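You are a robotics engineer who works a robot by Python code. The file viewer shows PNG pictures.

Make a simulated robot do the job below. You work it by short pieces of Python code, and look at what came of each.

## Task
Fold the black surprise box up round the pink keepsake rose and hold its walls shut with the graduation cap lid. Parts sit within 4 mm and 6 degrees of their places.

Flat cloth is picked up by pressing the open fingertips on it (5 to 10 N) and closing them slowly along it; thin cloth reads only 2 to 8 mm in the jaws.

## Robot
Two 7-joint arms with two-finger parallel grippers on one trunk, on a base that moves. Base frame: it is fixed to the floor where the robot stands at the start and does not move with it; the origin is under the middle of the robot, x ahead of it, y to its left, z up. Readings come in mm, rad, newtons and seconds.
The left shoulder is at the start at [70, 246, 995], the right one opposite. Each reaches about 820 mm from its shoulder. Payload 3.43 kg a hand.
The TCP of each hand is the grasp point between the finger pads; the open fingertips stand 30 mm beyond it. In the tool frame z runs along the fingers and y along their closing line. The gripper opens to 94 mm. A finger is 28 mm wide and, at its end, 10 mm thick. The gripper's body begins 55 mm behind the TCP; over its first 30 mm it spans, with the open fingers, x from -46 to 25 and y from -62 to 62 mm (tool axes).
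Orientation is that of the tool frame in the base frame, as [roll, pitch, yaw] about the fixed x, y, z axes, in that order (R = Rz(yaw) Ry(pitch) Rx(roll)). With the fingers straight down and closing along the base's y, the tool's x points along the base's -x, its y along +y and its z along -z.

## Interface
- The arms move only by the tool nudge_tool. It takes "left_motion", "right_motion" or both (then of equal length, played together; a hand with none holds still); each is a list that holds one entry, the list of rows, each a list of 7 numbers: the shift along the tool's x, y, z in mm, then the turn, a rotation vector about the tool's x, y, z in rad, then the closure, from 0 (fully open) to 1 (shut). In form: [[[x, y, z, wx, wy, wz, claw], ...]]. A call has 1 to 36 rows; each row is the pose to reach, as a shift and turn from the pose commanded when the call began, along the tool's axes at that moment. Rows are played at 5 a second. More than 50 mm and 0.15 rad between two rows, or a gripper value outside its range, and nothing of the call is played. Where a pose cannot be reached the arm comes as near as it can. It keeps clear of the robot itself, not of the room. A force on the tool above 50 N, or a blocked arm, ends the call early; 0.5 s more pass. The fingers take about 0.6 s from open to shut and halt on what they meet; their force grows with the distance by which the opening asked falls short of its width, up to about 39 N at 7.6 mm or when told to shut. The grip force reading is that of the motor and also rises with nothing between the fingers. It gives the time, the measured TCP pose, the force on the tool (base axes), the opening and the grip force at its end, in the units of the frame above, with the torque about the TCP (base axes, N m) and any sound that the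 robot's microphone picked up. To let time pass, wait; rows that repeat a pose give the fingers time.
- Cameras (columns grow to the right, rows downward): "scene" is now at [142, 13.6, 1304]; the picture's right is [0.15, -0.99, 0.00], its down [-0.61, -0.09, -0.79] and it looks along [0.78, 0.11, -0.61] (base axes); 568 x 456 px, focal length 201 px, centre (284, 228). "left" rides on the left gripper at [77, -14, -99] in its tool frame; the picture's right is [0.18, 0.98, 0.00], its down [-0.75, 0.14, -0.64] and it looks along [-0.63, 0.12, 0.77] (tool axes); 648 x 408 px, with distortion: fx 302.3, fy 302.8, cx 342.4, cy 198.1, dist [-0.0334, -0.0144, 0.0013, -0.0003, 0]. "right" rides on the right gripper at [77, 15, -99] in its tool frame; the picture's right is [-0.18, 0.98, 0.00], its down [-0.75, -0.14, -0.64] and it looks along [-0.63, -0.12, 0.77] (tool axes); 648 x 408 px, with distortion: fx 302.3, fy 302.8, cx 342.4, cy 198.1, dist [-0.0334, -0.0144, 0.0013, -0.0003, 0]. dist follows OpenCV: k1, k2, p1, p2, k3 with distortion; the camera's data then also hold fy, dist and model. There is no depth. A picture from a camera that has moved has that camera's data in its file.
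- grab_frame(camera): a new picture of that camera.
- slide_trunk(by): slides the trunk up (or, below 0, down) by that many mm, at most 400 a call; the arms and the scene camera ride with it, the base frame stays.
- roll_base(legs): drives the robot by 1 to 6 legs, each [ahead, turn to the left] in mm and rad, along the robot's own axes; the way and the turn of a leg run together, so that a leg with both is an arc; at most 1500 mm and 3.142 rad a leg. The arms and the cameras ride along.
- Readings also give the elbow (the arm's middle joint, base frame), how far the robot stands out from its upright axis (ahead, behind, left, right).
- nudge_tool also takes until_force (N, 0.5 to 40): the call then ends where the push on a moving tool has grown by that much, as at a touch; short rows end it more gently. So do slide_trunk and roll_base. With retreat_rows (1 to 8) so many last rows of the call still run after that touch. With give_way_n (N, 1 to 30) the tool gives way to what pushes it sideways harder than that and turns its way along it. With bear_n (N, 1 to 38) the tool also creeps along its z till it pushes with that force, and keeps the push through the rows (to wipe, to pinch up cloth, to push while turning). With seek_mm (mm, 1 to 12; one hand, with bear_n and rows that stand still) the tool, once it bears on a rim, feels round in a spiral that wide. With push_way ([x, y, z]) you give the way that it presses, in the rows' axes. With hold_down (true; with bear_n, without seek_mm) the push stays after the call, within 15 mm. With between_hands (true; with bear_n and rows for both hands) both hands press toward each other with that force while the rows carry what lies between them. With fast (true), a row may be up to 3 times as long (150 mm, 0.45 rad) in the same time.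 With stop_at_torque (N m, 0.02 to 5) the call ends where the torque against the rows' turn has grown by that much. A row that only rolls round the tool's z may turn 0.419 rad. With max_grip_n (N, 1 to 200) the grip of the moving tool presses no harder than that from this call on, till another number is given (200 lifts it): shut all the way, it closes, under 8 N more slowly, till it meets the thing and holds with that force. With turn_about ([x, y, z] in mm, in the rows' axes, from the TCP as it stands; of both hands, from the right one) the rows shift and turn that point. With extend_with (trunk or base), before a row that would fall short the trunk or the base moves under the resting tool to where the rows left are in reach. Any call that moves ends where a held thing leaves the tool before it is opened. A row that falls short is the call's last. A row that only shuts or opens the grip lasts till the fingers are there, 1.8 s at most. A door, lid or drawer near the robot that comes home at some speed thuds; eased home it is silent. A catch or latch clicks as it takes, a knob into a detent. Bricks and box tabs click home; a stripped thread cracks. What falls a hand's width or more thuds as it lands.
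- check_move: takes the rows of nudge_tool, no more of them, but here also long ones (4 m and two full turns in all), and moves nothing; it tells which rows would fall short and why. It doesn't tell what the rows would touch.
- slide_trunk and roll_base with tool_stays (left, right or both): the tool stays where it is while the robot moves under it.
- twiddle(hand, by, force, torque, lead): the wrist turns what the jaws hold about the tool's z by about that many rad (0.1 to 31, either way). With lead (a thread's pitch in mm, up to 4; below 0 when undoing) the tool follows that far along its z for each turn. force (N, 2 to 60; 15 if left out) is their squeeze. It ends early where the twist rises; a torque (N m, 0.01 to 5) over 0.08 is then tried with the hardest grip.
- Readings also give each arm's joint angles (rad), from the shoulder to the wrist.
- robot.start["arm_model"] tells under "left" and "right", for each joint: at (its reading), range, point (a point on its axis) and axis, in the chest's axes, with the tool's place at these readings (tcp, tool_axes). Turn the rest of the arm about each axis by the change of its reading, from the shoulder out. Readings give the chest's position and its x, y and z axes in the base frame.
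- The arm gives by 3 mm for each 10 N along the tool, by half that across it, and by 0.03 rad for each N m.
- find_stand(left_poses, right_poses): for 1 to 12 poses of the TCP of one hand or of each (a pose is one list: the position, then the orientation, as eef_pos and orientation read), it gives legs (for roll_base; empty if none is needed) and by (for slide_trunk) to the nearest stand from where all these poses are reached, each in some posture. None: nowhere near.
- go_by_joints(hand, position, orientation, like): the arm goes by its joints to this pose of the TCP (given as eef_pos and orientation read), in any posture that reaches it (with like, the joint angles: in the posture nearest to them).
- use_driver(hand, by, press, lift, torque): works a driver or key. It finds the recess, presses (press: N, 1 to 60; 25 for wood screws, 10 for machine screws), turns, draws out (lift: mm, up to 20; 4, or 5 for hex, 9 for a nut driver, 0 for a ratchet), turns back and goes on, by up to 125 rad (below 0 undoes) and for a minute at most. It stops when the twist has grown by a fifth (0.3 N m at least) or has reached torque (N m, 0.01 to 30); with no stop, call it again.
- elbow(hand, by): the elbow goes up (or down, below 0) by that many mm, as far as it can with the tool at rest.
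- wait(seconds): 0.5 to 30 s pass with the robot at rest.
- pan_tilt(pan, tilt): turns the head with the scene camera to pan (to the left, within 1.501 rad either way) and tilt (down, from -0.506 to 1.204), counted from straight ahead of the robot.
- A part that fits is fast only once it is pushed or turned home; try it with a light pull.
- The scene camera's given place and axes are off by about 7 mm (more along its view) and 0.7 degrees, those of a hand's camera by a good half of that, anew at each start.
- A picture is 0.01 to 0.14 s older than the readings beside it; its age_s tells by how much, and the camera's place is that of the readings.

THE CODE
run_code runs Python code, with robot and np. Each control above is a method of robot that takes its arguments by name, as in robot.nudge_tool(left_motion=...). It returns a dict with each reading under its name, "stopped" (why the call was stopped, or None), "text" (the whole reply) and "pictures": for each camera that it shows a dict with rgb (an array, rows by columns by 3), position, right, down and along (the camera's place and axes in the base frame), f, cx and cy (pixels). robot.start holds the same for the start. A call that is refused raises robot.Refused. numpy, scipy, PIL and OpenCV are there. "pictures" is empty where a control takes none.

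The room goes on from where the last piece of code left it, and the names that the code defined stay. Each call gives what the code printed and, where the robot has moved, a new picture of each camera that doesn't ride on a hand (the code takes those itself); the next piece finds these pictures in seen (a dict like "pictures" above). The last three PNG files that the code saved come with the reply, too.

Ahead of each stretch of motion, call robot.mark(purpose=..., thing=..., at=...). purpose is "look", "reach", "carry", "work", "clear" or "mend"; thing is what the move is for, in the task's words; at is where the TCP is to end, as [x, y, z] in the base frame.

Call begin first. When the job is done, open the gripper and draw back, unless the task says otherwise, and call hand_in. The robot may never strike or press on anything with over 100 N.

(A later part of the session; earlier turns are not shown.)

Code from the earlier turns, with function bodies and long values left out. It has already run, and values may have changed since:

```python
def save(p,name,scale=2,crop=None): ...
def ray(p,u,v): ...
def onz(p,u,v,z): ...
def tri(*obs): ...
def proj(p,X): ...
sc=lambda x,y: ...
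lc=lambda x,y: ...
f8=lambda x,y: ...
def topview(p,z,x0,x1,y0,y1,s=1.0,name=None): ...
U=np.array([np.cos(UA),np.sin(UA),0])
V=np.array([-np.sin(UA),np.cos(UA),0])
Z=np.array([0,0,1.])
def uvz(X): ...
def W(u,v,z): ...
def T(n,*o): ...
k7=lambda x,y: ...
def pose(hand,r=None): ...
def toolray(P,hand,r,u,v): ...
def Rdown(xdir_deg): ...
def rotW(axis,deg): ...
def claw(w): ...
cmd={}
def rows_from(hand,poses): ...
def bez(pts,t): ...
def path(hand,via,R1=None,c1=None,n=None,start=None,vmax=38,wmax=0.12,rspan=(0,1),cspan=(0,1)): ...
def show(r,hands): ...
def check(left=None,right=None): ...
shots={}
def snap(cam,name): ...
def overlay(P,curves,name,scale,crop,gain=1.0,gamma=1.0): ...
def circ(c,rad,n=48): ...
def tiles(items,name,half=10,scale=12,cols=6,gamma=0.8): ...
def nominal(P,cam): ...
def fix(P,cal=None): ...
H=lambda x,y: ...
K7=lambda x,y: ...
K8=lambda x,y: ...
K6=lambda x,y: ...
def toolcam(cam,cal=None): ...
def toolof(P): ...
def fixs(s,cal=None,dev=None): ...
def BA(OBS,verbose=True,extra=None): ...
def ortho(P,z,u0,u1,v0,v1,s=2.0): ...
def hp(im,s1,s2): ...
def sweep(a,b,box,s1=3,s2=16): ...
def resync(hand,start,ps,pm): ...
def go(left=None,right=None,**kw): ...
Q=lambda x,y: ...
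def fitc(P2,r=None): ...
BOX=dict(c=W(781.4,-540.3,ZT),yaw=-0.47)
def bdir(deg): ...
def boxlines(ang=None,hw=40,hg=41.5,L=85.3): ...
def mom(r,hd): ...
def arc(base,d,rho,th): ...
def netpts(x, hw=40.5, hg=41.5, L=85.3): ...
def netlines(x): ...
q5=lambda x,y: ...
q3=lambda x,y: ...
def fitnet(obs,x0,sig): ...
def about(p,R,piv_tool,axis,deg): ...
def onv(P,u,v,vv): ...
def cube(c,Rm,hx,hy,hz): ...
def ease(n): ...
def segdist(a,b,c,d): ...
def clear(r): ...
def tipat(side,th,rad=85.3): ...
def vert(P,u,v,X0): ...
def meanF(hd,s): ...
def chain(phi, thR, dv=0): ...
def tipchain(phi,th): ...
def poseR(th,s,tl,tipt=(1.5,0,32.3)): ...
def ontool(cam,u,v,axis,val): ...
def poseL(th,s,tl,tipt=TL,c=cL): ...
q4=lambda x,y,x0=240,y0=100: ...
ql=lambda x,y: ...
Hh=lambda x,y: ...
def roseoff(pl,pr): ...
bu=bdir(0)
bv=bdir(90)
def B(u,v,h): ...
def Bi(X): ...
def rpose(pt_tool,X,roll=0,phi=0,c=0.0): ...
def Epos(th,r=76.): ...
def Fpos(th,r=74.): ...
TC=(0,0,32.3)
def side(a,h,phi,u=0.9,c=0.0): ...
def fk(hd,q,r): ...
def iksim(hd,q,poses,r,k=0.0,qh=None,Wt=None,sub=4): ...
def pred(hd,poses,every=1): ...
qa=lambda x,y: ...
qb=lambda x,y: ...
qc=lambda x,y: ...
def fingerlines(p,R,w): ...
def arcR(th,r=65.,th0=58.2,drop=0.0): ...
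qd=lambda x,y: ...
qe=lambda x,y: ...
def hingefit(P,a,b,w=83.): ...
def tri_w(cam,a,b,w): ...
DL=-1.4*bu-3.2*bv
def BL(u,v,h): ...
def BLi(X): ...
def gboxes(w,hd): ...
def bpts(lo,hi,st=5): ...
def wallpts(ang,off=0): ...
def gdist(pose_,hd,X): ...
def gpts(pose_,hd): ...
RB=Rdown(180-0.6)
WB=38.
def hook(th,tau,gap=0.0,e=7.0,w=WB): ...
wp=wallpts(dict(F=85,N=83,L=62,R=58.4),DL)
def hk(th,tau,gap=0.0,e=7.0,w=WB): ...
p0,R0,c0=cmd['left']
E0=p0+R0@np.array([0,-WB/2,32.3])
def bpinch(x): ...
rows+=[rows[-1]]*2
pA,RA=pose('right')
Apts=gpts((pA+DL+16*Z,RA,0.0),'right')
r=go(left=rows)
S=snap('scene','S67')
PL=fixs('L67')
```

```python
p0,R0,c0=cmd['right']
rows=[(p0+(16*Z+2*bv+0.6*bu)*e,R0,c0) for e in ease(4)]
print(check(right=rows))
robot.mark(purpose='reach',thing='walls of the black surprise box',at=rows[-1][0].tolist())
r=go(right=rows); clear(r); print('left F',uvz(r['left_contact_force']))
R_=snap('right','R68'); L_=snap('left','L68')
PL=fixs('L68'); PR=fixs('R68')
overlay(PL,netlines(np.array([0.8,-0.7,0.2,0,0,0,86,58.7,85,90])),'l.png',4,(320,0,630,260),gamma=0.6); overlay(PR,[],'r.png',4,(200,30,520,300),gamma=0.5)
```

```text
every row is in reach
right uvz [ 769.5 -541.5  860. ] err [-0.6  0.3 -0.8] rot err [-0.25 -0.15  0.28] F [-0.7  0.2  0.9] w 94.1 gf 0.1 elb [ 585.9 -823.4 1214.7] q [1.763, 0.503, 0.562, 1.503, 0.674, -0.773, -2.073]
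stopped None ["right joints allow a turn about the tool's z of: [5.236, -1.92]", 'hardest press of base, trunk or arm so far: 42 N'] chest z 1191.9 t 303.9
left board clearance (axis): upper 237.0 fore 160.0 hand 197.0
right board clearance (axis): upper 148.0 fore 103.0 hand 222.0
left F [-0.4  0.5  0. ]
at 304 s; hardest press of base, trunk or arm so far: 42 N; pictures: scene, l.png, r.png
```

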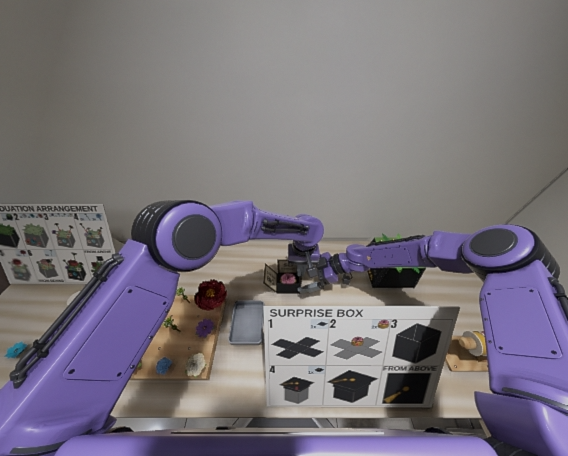

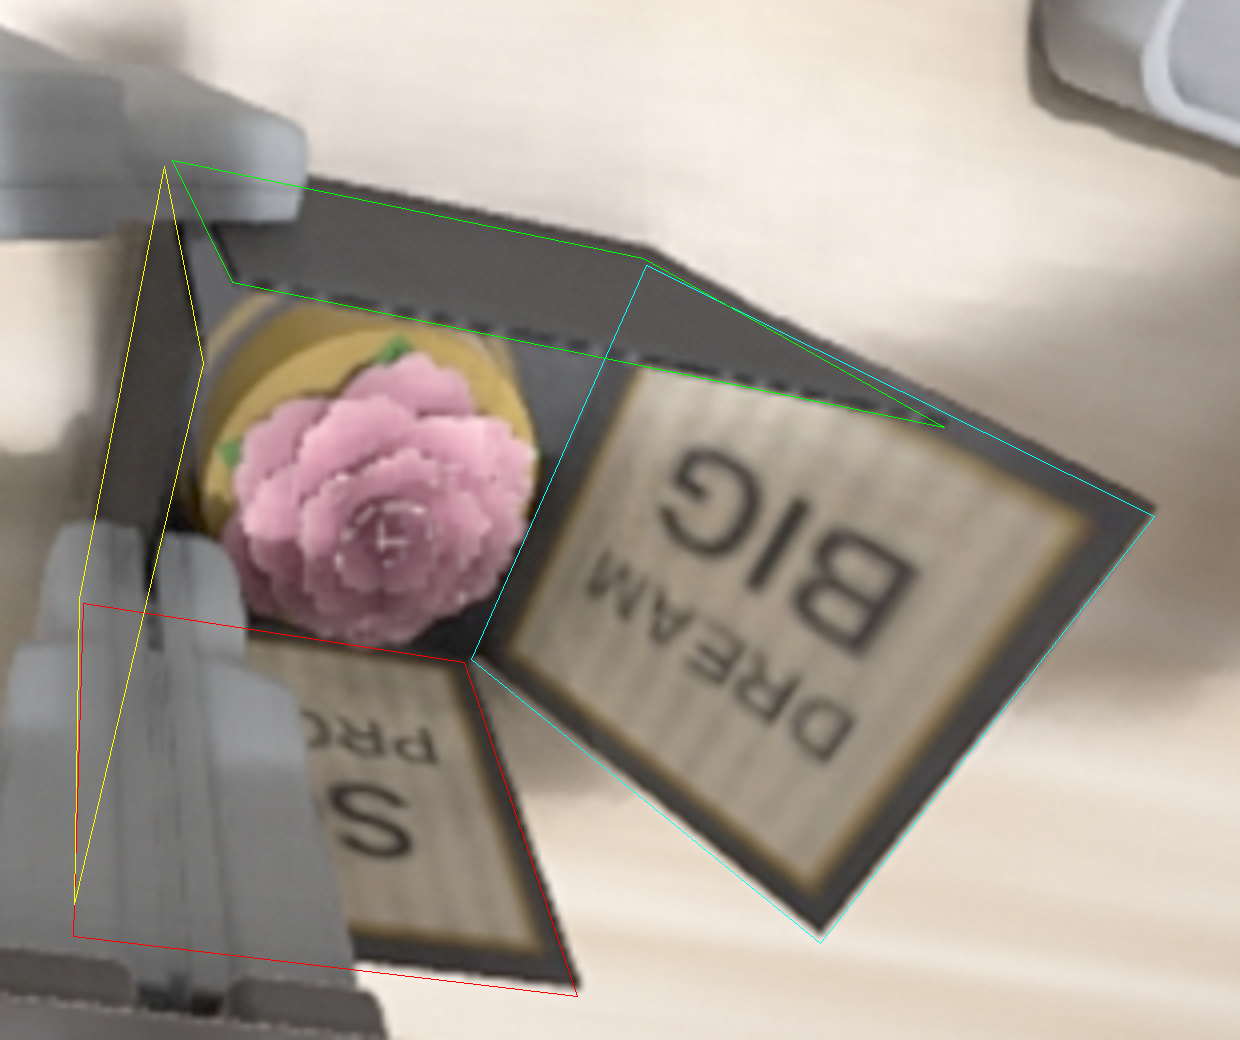

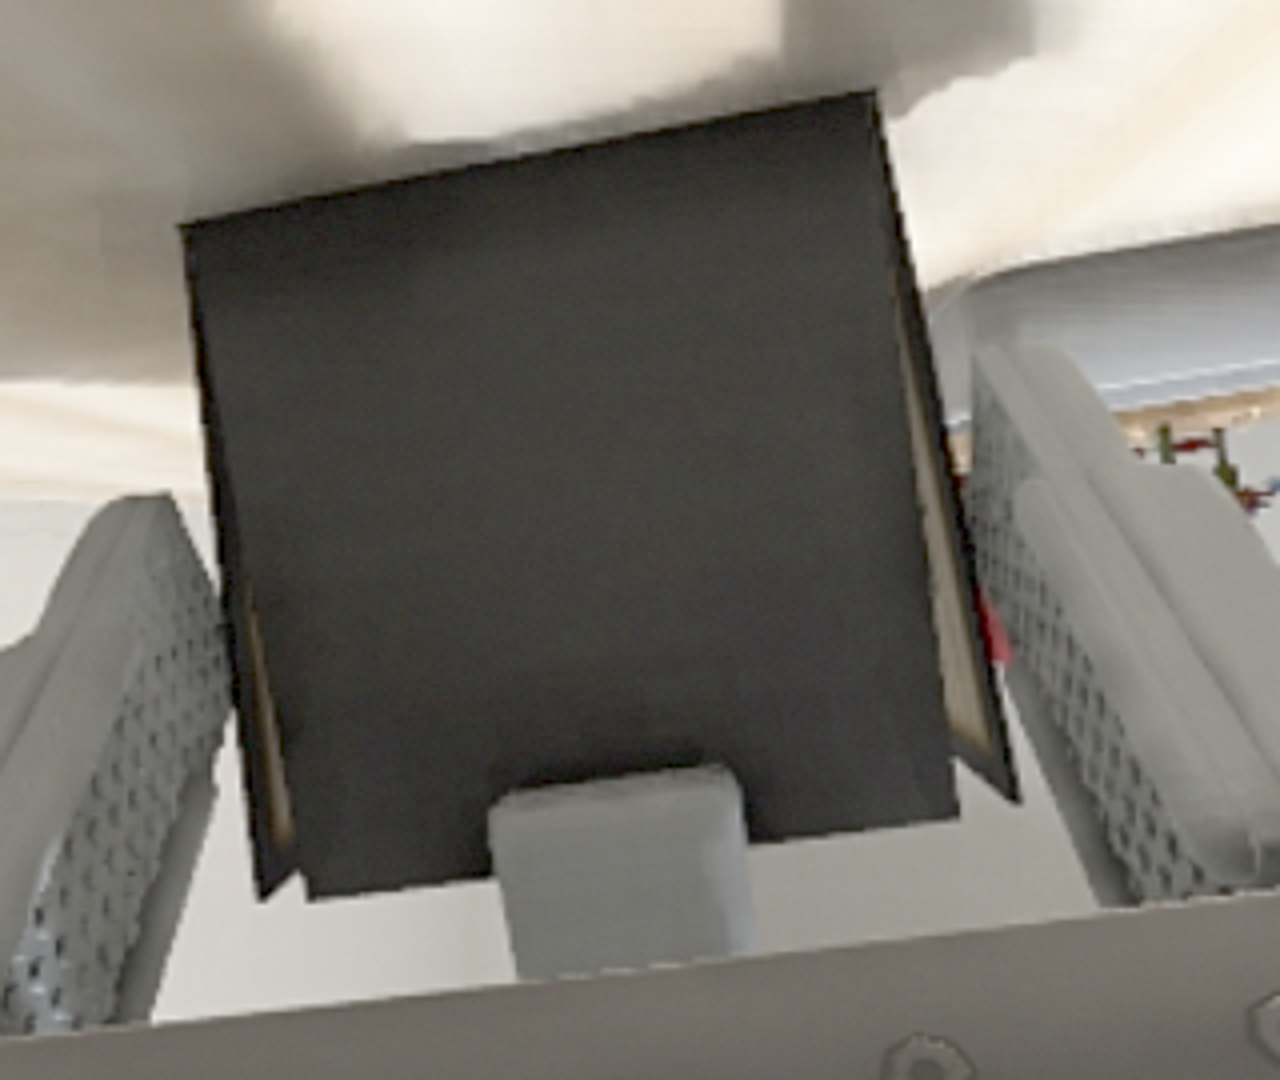

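```python
qf=lambda x,y:q4(x,y,200,30)
def rstate(nm,h1,h2,t1,t2):
    p,R=shots[nm]['tool']; A,Bq=tri_w('right',h1,h2,83.); C,D=tri_w('right',t1,t2,81.)
    m=(A+Bq)/2; t=(C+D)/2; dv=R@(t-m)
    print('hinge',m.round(1),Bi(p+R@m),'tip',t.round(1),Bi(p+R@t),'len',np.linalg.norm(dv).round(1),'lean in',np.rad2deg(np.arctan2(dv@bv,dv[2])).round(1),'a_t',round(float((R@(np.array(TC)-m))@bv),1),'h_t',round(float((R@(np.array(TC)-m))[2]),1))
rstate('R68',qf(177,226),qf(877,90),qf(307,901),qf(959,814))
obs=[(PR,'Ft-',qf(260,902)),(PR,'Nt+',qf(1022,806)),(PR,'Rt+',qf(307,901)),(PR,'Rt-',qf(959,814)),(PR,'Fh-',qf(177,226)),(PR,'Nh+',qf(877,90))]
xR=fitnet(obs,np.array([0,0,3,0,0,0,85,60,85,90.]),np.array([3,3,3,.5,.5,1,3,1,3,3.]))
```

```text
hinge [37.4 -0.4 49.8] [ -0.5 -43.3   3.8] tip [-33.   -0.5   4.4] [ -0.3 -41.9  87.5] len 83.7 lean in 0.9 a_t 6.3 h_t 40.8
fit [ 0.9  0.2  2.1 -0.3  0.1 -0.1 86.2 60.  85.5 90.4] res [[0.0, 0.8], [0.0, -0.0], [0.6, 0.1], [-0.2, 0.8], [1.1, -1.3], [-1.4, -0.3]]
at 304 s; hardest press of base, trunk or arm so far: 42 N; pictures: none, as the robot has not moved
```

```python
p0,R0,c0=cmd['right']
robot.mark(purpose='work',thing='walls of the black surprise box',at=p0.tolist())
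r=go(right=[(p0,R0,claw(70))],max_grip_n=16); print('left F',uvz(r['left_contact_force']))
R_=snap('right','R69'); L_=snap('left','L69')
PL=fixs('L69'); PR=fixs('R69')
overlay(PL,[],'l.png',4,(320,0,630,260),gamma=0.6); overlay(PR,[],'r.png',4,(200,30,520,300),gamma=0.5)
```

```text
right uvz [ 769.7 -541.9  859.7] err [-0.4 -0.1 -1.1] rot err [-0.02 -0.08  0.12] F [ 0.5 -0.2 -0.6] w 80.6 gf 15.1 elb [ 586.5 -824.7 1214.5] q [1.758, 0.506, 0.565, 1.499, 0.675, -0.78, -2.073]
stopped None ["right joints allow a turn about the tool's z of: [5.236, -1.92]", 'hardest press of base, trunk or arm so far: 42 N'] chest z 1191.9 t 305.0
left F [ 0.4 -0.1  1.7]
at 305 s; hardest press of base, trunk or arm so far: 42 N; pictures: scene, l.png, r.png
```

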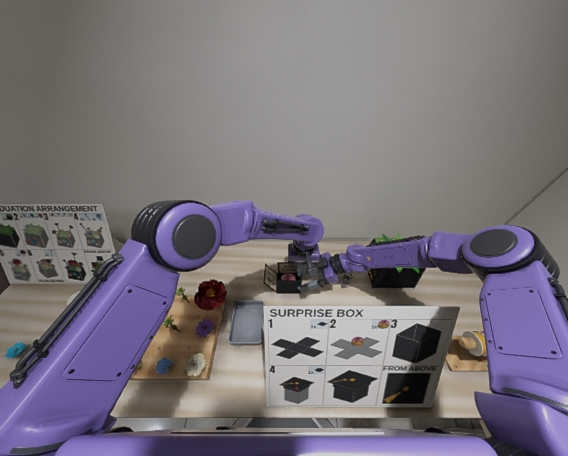

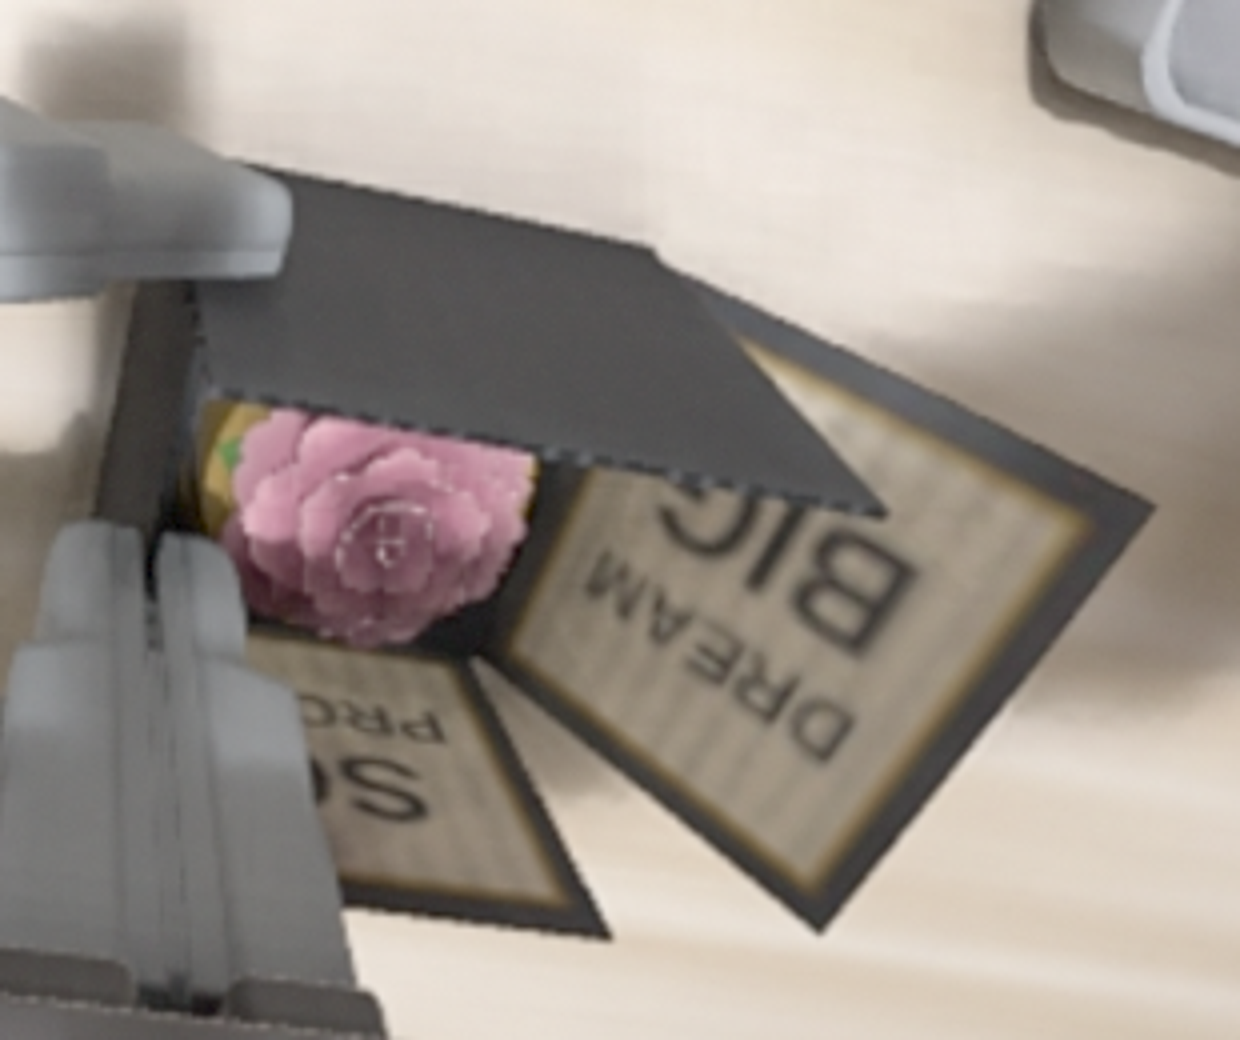

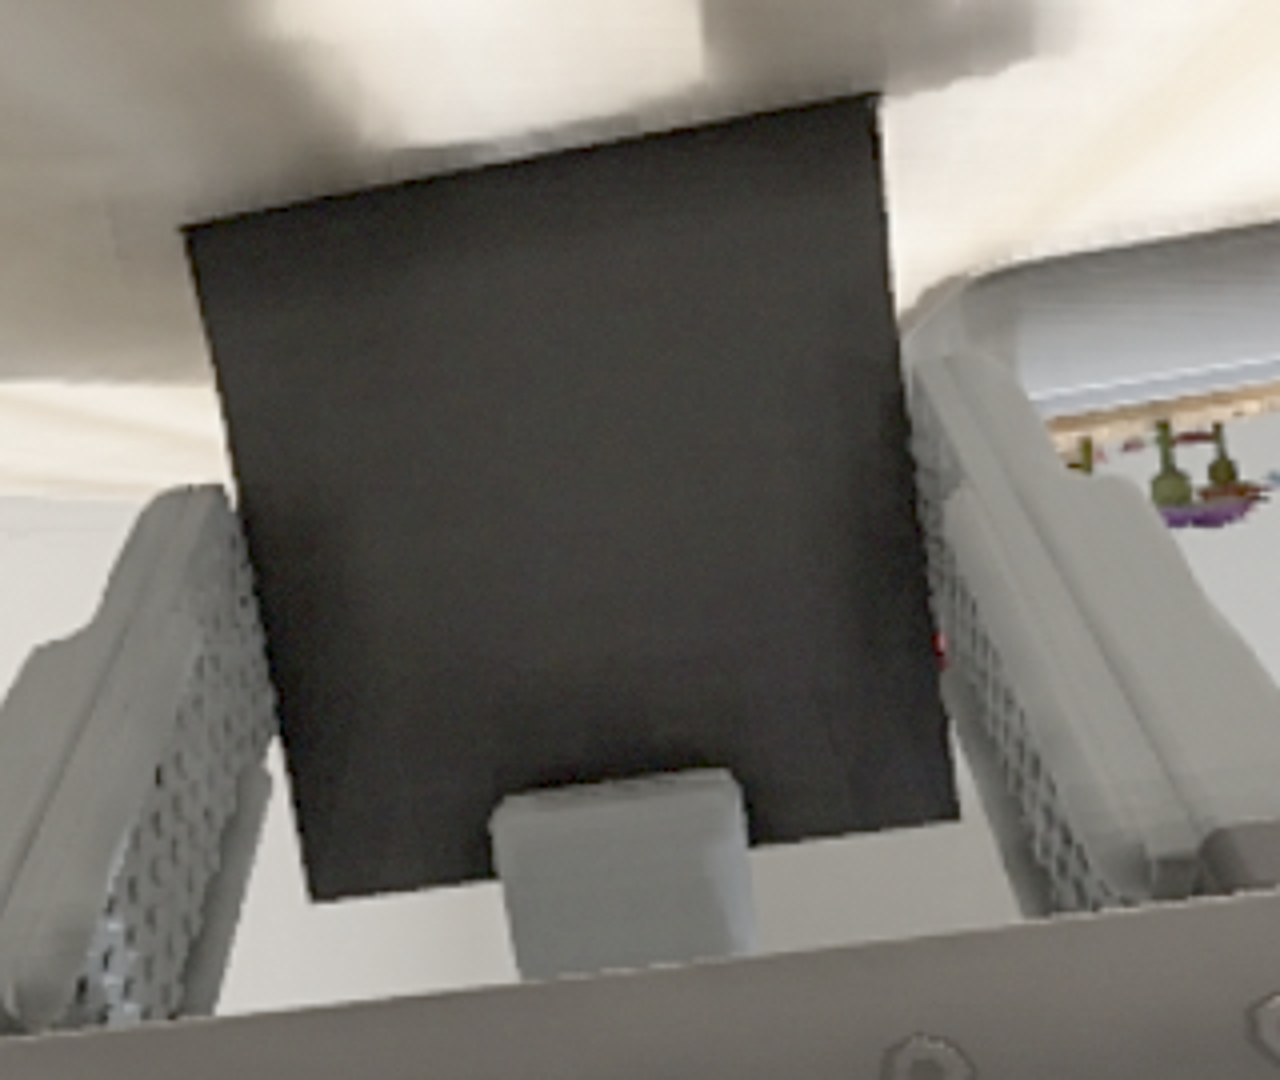

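```python
qg=lambda x,y:q4(x,y,320,0)
obsL=[(PL,'Lt+',qg(1156,507)),(PL,'Lt-',qg(820,937)),(PL,'Nt-',qg(889,516)),(PL,'Ft+',qg(611,939)),(PL,'Nh-',qg(653,247)),(PL,'Lh-',qg(476,656)),(PL,'Nt+',qg(208,392))]
xL=fitnet(obsL,np.array([0,-0.7,0.2,0,0,0,93,58.7,93,90]),np.array([4,4,1.5,.5,.5,2,5,4,5,1.]))
o=netpts(xL); print({k:Bi(o[k]).tolist() for k in('Lt+','Lt-','Nt-','Nt+','Ft+')})
LIDc=W(590.3,65.3,823.0); RG=Rdown(162)
pl,Rl,cl=cmd['left']; above=LIDc+(32.3+62)*Z
rowsL=[(pl,Rl,claw(14)),(pl+5*Z,Rl,claw(24)),(pl+16*Z+2*V,Rl,claw(32))]
rowsL+=path('left',[pl+110*Z+15*V,W(740,-330,1075),W(590,-60,1090),W(590,65,1040),above],R1=RG,c1=claw(36),start=rowsL[-1],rspan=(0.1,0.9),n=21)
pr,Rr,cr=cmd['right']; SH=8*U-18*V
rowsR=[(pr,Rr,cr)]*5+[(pr+SH*e,Rr,cr) for e in ease(7)]
for p,R,c in rowsL: print(uvz(p+R@np.array(TC)),end=' ')
print(); print(check(left=rowsL)); pred('left',rowsL,4); pred('right',rowsR[-1:])
```

```text
fit [-0.6 -0.1 -0.4  0.2  0.2  0.1 93.5 60.  93.5 90. ] res [[0.2, 0.0], [0.0, 0.3], [-0.3, 0.3], [0.6, 0.4], [-0.7, 0.3], [0.1, -1.0], [0.1, -0.4]]
{'Lt+': [-41.0, 83.7, 73.8], 'Lt-': [40.0, 83.9, 73.5], 'Nt-': [-36.7, 40.1, 84.9], 'Nt+': [-36.5, -40.9, 84.7], 'Ft+': [35.9, 40.2, 84.7]}
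[ 767.6 -521.2  872.6] [ 767.6 -521.2  877.6] [ 767.6 -519.2  888.6] [ 767.2 -514.9  904.7] [ 765.4 -504.   923.8] [ 761.5 -485.7  943. ] [ 755.3 -460.8  960.7] [ 746.8 -430.9  976.2] [ 736.4 -396.9  989.5] [ 724.4 -359.9 1000.6] [ 711.  -320.7 1009.6] [ 696.8 -279.8 1016.3] [ 681.9 -237.9 1020.9] [ 666.8 -195.5 1023.1] [ 652.  -153.4 1022.7] [ 637.7 -112.  1019.6] [ 624.4  -72.2 1013.4] [ 612.8  -34.8 1003.4] [603.2  -1.  989.2] [596.2  27.3 970.3] [592.2  47.7 947.3] [590.6  59.5 923.2] [590.3  64.3 901.7] [590.3  65.3 885. ] 
every row is in reach
0 elb [ 584.3 -314.7 1284.7] wr [ 767.6 -522.4 1094.9] board 236.0 160.0 196.0 lim 0.08 [ 2.01 -0.32  0.59  1.21 -0.25 -1.05  1.18]
4 elb [ 574.8 -293.8 1324.1] wr [ 765.5 -505.2 1146.1] board 272.0 189.0 193.0 lim 0.16 [ 2.15 -0.24  0.64  1.32 -0.22 -1.1   1.18]
8 elb [ 536.8 -202.2 1397.8] wr [ 736.4 -397.9 1211.8] board 334.0 219.0 164.0 lim 0.48 [ 2.44  0.08  0.61  1.74 -0.28 -1.07  1.06]
12 elb [ 450.7  -73.8 1422.5] wr [ 681.9 -238.5 1243.2] board 344.0 272.0 208.0 lim 0.19 [ 2.78  0.51  0.34  2.13 -0.45 -1.1   0.84]
16 elb [ 335.3   15.1 1382.1] wr [ 624.5  -72.5 1235.7] board 344.0 385.0 347.0 lim -0.31 [ 3.28  0.84 -0.29  2.25 -0.66 -1.26  0.49]
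20 elb [ 304.9   42.1 1343.3] wr [ 592.2   47.8 1169.6] board 344.0 474.0 463.0 lim -0.5 [ 3.47  0.95 -0.78  2.1  -0.86 -1.16  0.08]
23 elb [ 323.    60.5 1310.4] wr [ 590.3   65.3 1107.3] board 344.0 482.0 481.0 lim -0.43 [ 3.4   1.08 -0.85  2.02 -1.02 -1.05  0.06]
0 elb [ 583.1 -832.4 1215.4] wr [ 776.5 -718.2  965.7] board 149.0 104.0 230.0 lim 0.93 [ 1.76  0.53  0.55  1.47  0.67 -0.83 -2.05]
at 305 s; hardest press of base, trunk or arm so far: 42 N; pictures: scene
```

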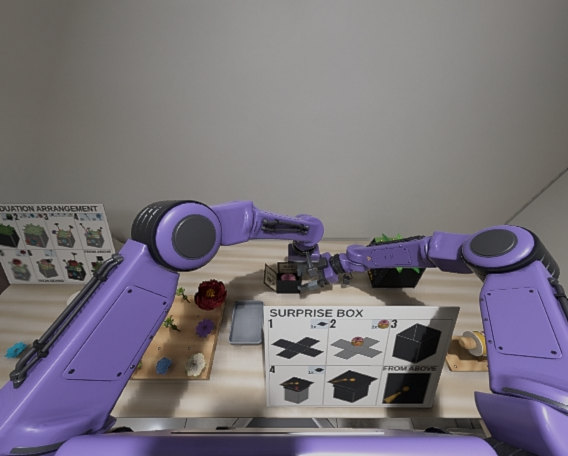

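```python
robot.mark(purpose='reach',thing='graduation cap lid',at=above.tolist())
r=go(left=rowsL,right=rowsR); clear(r)
BOX['c']=BOX['c']+SH
R_=snap('right','R70'); L_=snap('left','L70'); S=snap('scene','S70')
save(L_,'l.png',2); overlay(fixs('R70'),[],'r.png',3,(200,30,520,300),gamma=0.5); save(S,'s.png',6,(240,220,440,320))
```

```text
left uvz [590.9  65.  917.9] err [ 0.6 -0.3  0.6] rot err [-0.05 -0.14 -0.06] F [-0.7  0.2 -0.1] w 35.4 gf 0.0 elb [ 261.1   36.  1042.4] q [2.56, 2.231, 0.703, 2.014, -1.244, -2.258, 0.49]
right uvz [ 778.4 -559.1  860.9] err [0.3 0.7 0.1] rot err [-0.02 -0.08  0.12] F [-0.1  0.6 -0.1] w 80.6 gf 15.1 elb [ 582.3 -828.5 1216.6] q [1.761, 0.51, 0.534, 1.457, 0.702, -0.846, -2.061]
stopped None ["left joints allow a turn about the tool's z of: [3.665, -2.618]", "right joints allow a turn about the tool's z of: [5.236, -1.92]", 'hardest press of base, trunk or arm so far: 42 N'] chest z 1192.4 t 310.9
left board clearance (axis): upper 344.0 fore 478.0 hand 481.0
right board clearance (axis): upper 150.0 fore 104.0 hand 230.0
at 311 s; hardest press of base, trunk or arm so far: 42 N; pictures: scene, l.png, r.png, s.png
```

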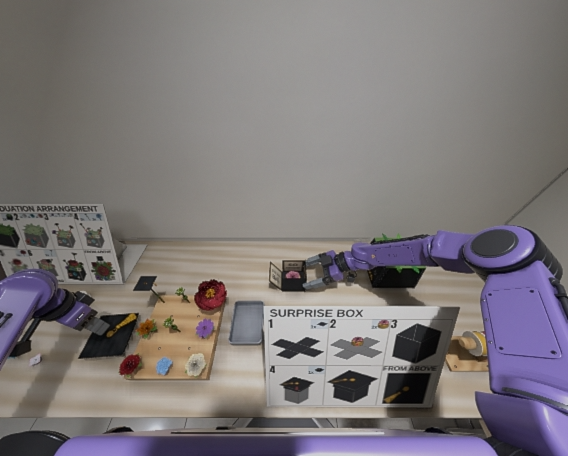

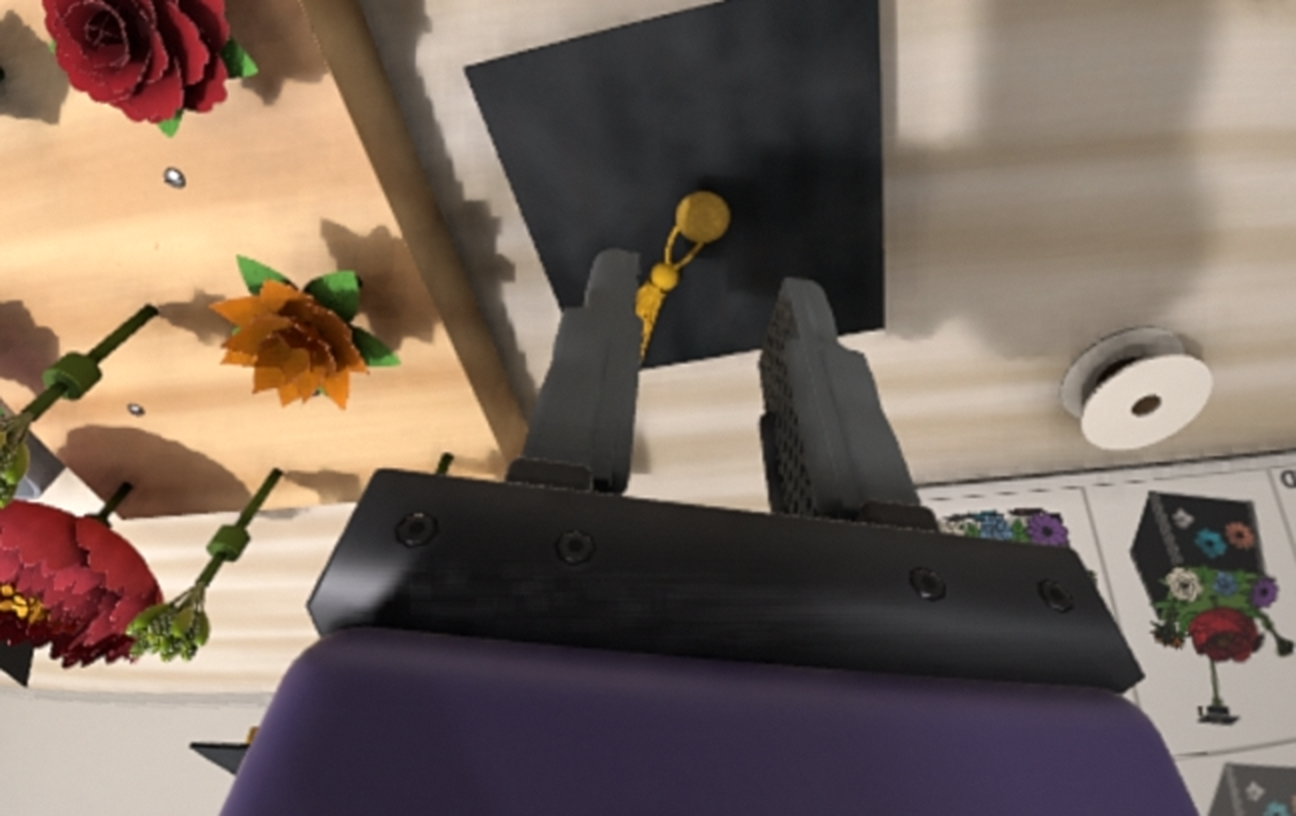

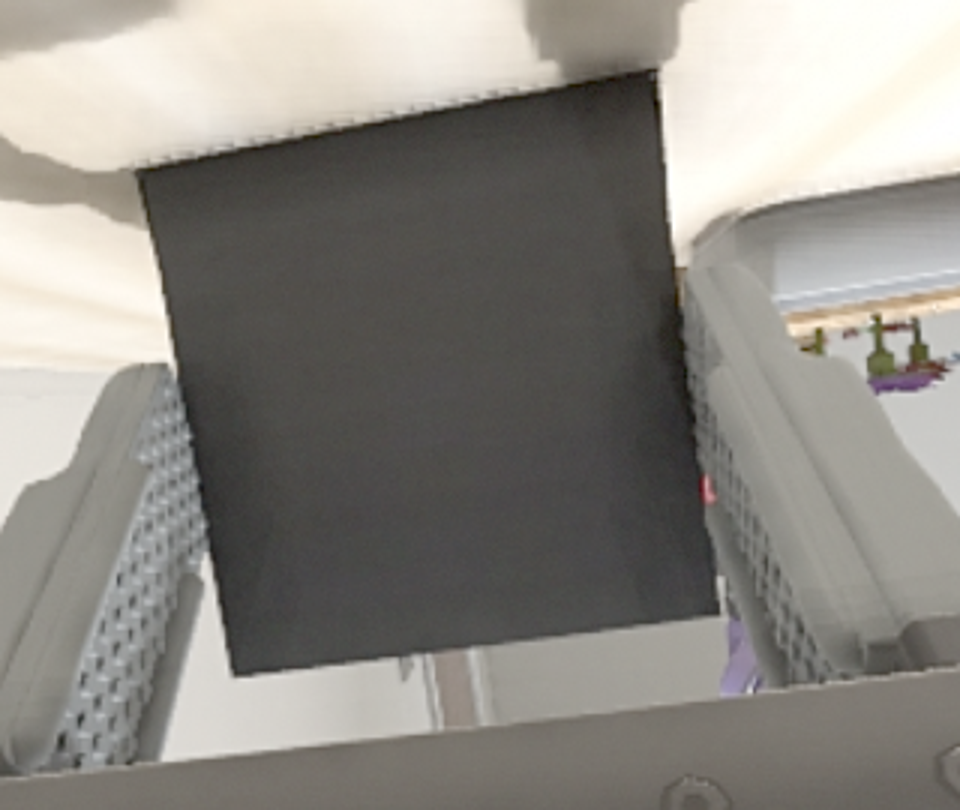

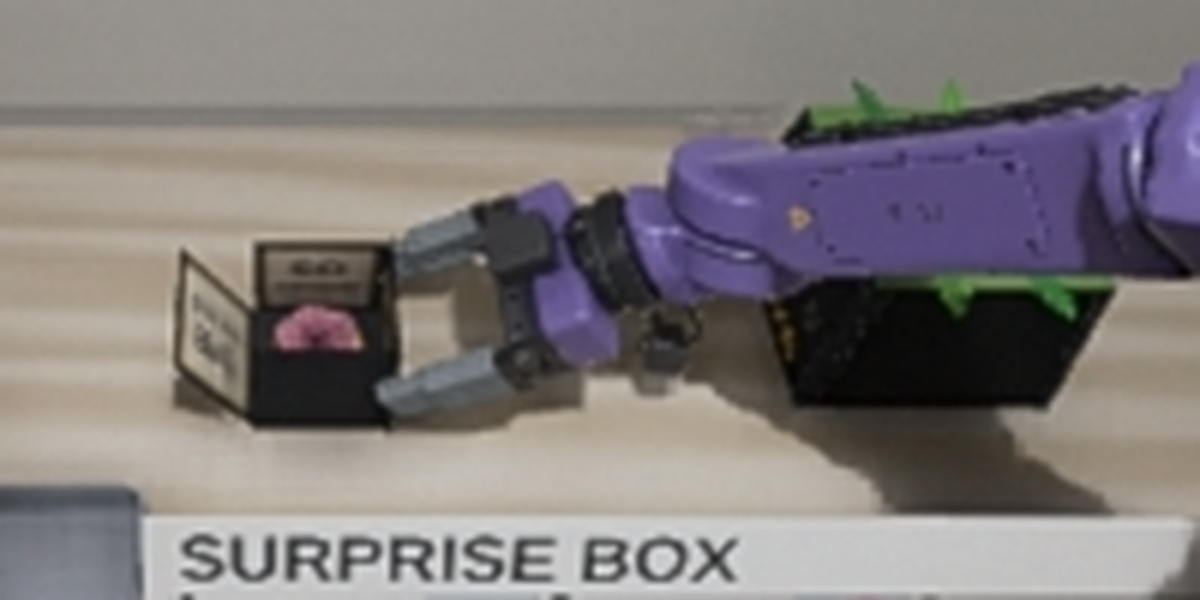

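```python
PL=fixs('L70')
overlay(PL,[],'l.png',12,(305,80,385,175),gamma=0.6)
for z in(821,823,825):
    a=onz(PL,*Hh(466,68),z); b=onz(PL,*Hh(885,329),z); print(z,uvz(a),uvz(b),np.linalg.norm(a-b)/2**.5,uvz((a+b)/2))
for z in(825,827,829,831): print(z,uvz(onz(PL,*Hh(703,218),z)))
overlay(PL,[],'l2.png',4,(220,0,460,200),gamma=0.5)
```

```text
821 [536.8   1.7 821. ] [648.8 131.2 821. ] 121.05694393470124 [592.8  66.5 821. ]
823 [536.5   2.4 823. ] [647.3 130.6 823. ] 119.83706113381517 [591.9  66.5 823. ]
825 [536.2   3.1 825. ] [645.9 130.1 825. ] 118.61717833292916 [591.1  66.6 825. ]
825 [592.1  66.1 825. ]
827 [591.2  66.1 827. ]
829 [590.4  66.2 829. ]
831 [589.5  66.3 831. ]
at 311 s; hardest press of base, trunk or arm so far: 42 N; pictures: l.png, l2.png
```

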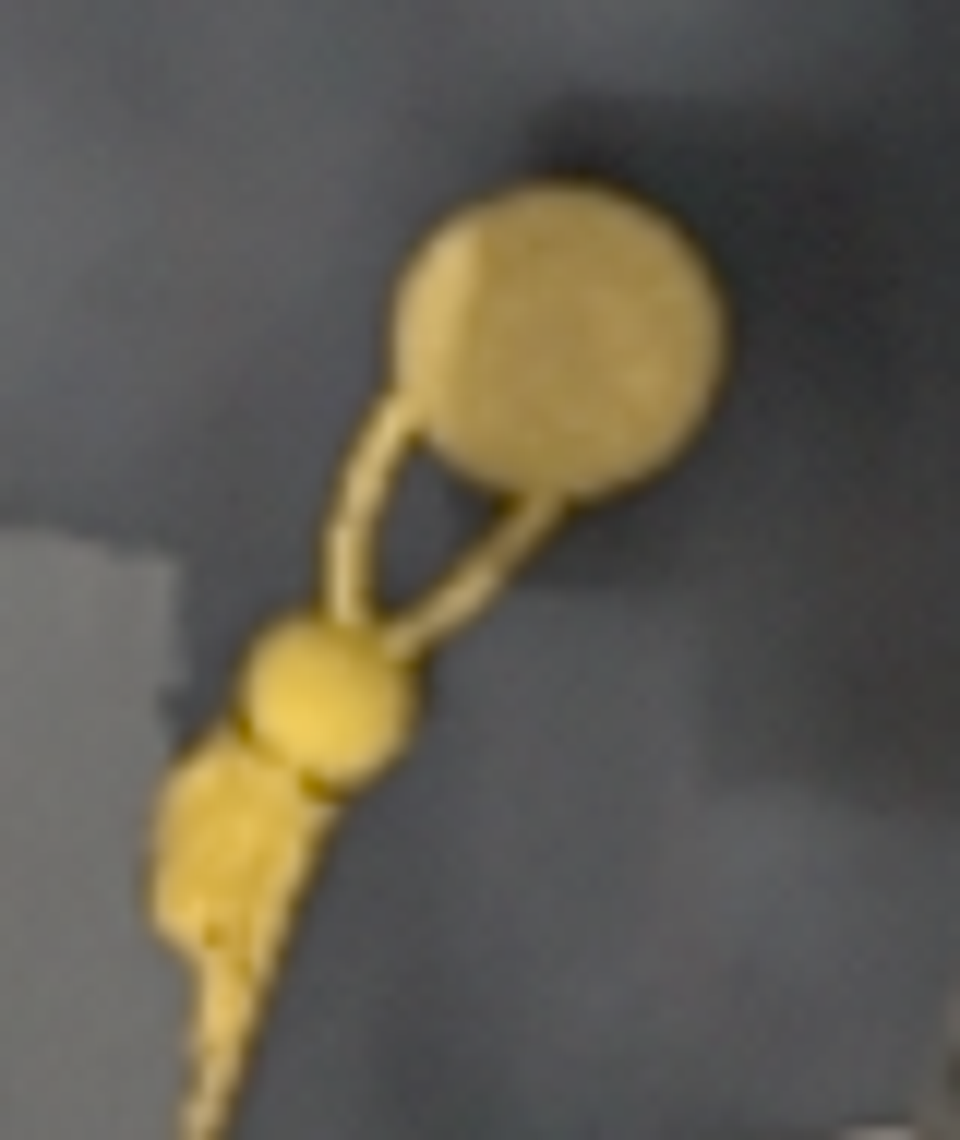

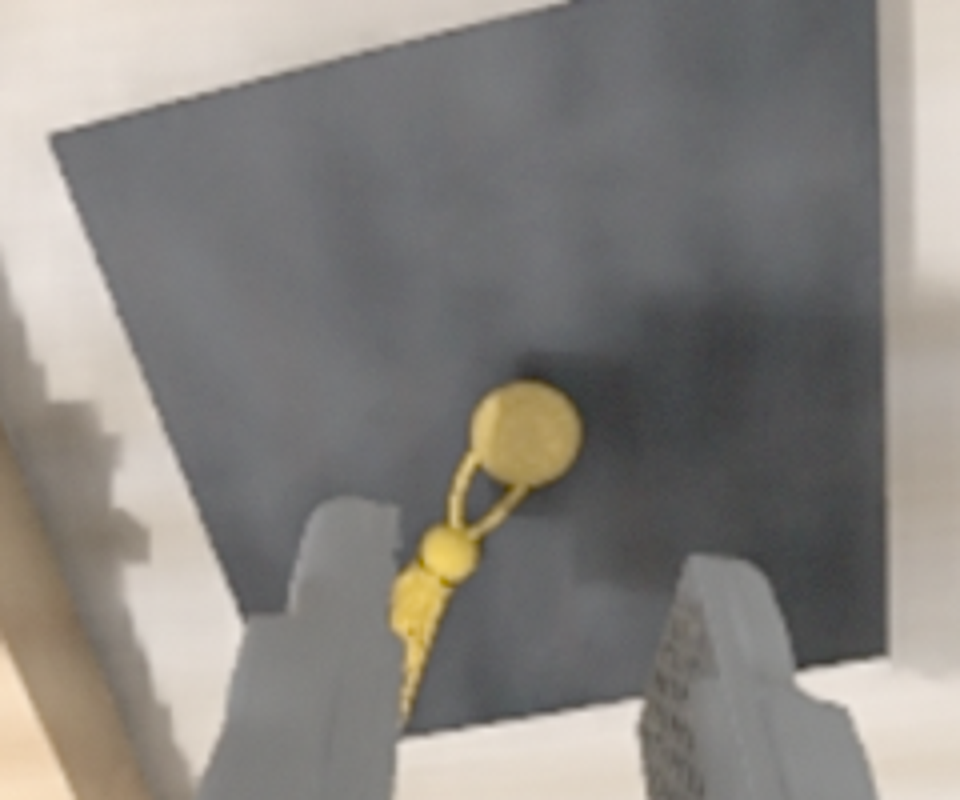

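```python
RG=Rdown(142.0); BTN=W(591.6-0.6,66.4+0.3,823.2)
tgt=BTN+(32.3+11)*Z
rows=path('left',[cmd['left'][0]*0.3+0.7*tgt+0*Z,tgt],R1=RG,c1=claw(30),n=5)
robot.mark(purpose='reach',thing='graduation cap lid',at=(BTN+32.3*Z).tolist())
r=go(left=rows)
L_=snap('left','L71'); PL=fixs('L71')
overlay(PL,[circ(W(591.6,66.4,823.2),9),circ(W(591.6,66.4,829),9)],'l.png',8,(285,85,425,185),gamma=0.6); overlay(PL,[],'l2.png',2,(0,0,648,408),gamma=0.7)
```

```text
left uvz [591.1  66.4 865.2] err [ 0.1 -0.3 -1.3] rot err [-0.49  0.09  0.16] F [-0.2  0.8  0.4] w 30.6 gf 0.1 elb [ 259.4   28.3 1032.8] q [2.581, 2.276, 0.59, 1.943, -1.428, -2.096, 0.007]
stopped None ["left joints allow a turn about the tool's z of: [2.967, -2.967]", 'hardest press of base, trunk or arm so far: 42 N'] chest z 1193.4 t 312.8
at 313 s; hardest press of base, trunk or arm so far: 42 N; pictures: scene, l.png, l2.png
```

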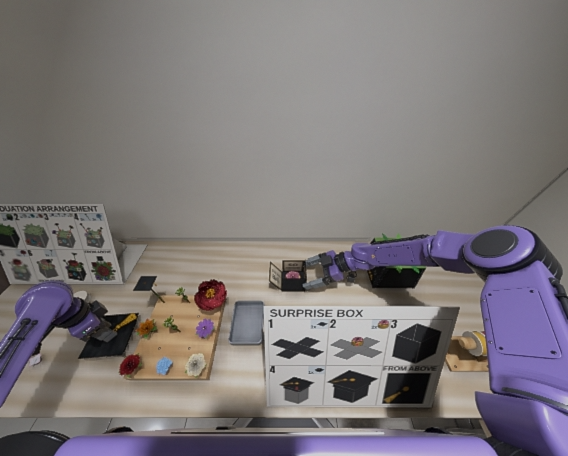

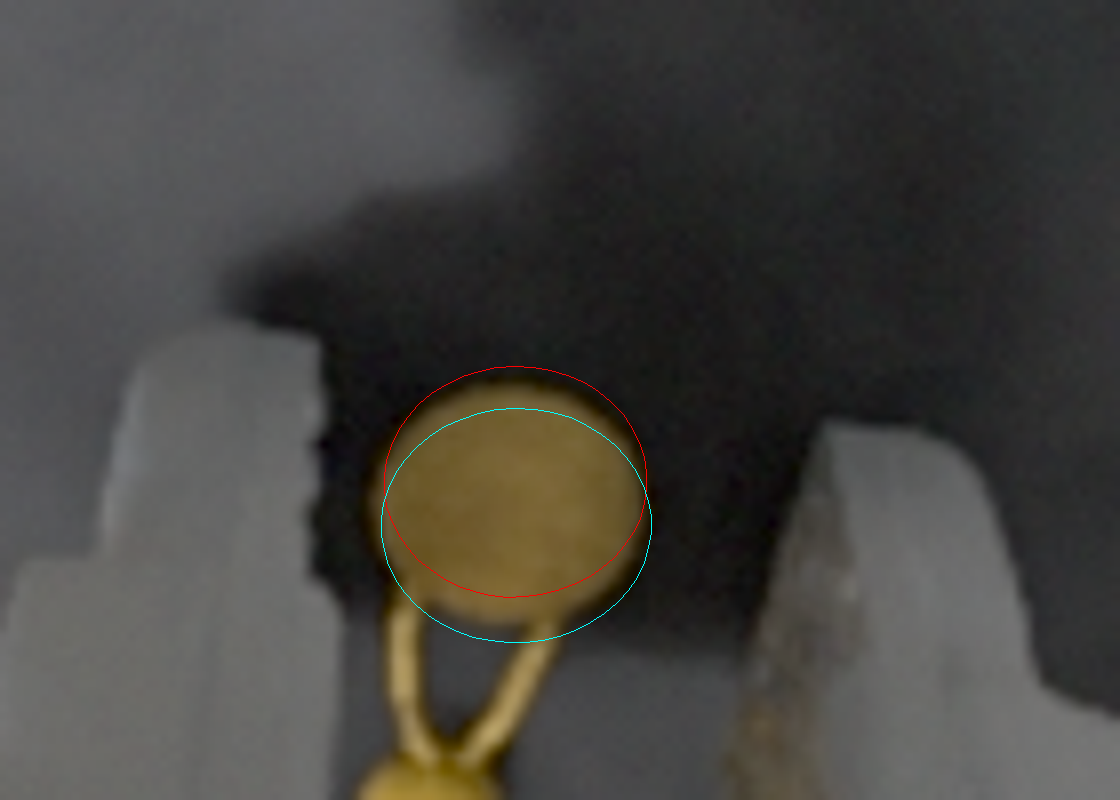

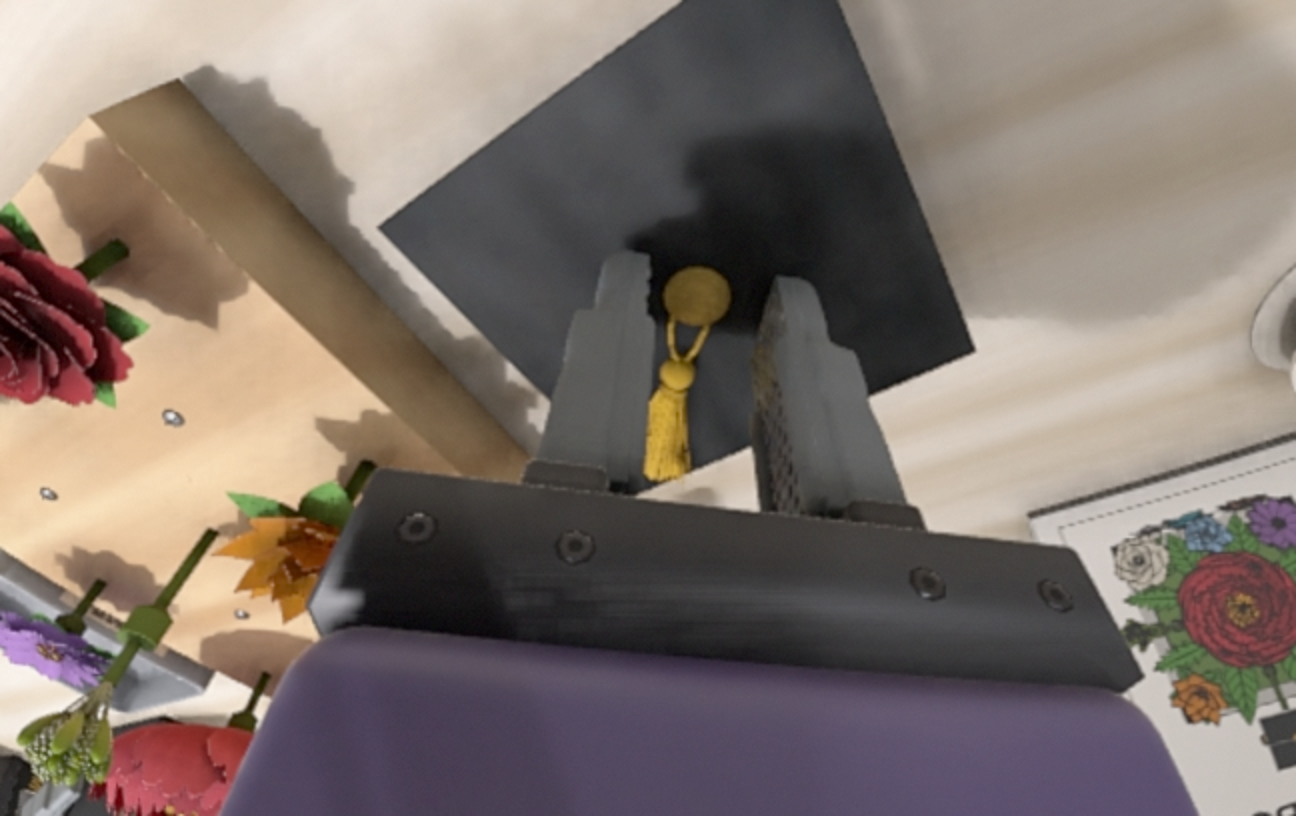

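```python
pm,Rm_=pose('left'); bt=onz(PL,285+511/8-.5,85+504/8-.5,826.0); e=Rm_.T@(bt-pm); print('button in tool',e.round(1),'by tool cam',ontool('left',285+511/8-.5,85+504/8-.5,2,e[2]).round(1))
e=ontool('left',285+511/8-.5,85+504/8-.5,2,e[2])
p0,R0,c0=cmd['left']; dxy=R0@np.array([e[0],e[1],0])
rows=[(p0+dxy*min(1,(i+1)/2)-d*Z,R0,claw(30)) for i,d in enumerate((3.5,6.5,8.5,10,11.2,12.4,13.6))]
r=go(left=rows,until_force=2)
print(uvz(cmd['left'][0]))
L_=snap('left','L72'); PL=fixs('L72'); overlay(PL,[],'l.png',8,(285,95,425,195),gamma=0.6)
```

```text
button in tool [-0.3  0.3 39.2] by tool cam [-1.  -0.8 39.2]
left uvz [592.2  64.2 858.6] err [ 0.9 -1.2  1.2] rot err [-0.49  0.09  0.16] F [0.2 0.6 0.7] w 30.7 gf 0.2 elb [ 262.9   27.8 1029.9] q [2.581, 2.281, 0.572, 1.936, -1.454, -2.07, -0.007]
stopped stopped in row 5 (left hand): the force on the tool changed by as much as was asked; the commanded pose now lies on the row's line, as far along as the tool got ["left joints allow a turn about the tool's z of: [2.967, -2.967]", 'hardest press of base, trunk or arm so far: 42 N', "stopped in row 5 (left hand): the force on the tool changed by as much as was asked; the commanded pose now lies on the row's line, as far along as the tool got"] chest z 1193.4 t 314.2
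[591.3  65.4 857.4]
at 314 s; hardest press of base, trunk or arm so far: 42 N; pictures: scene, l.png
```

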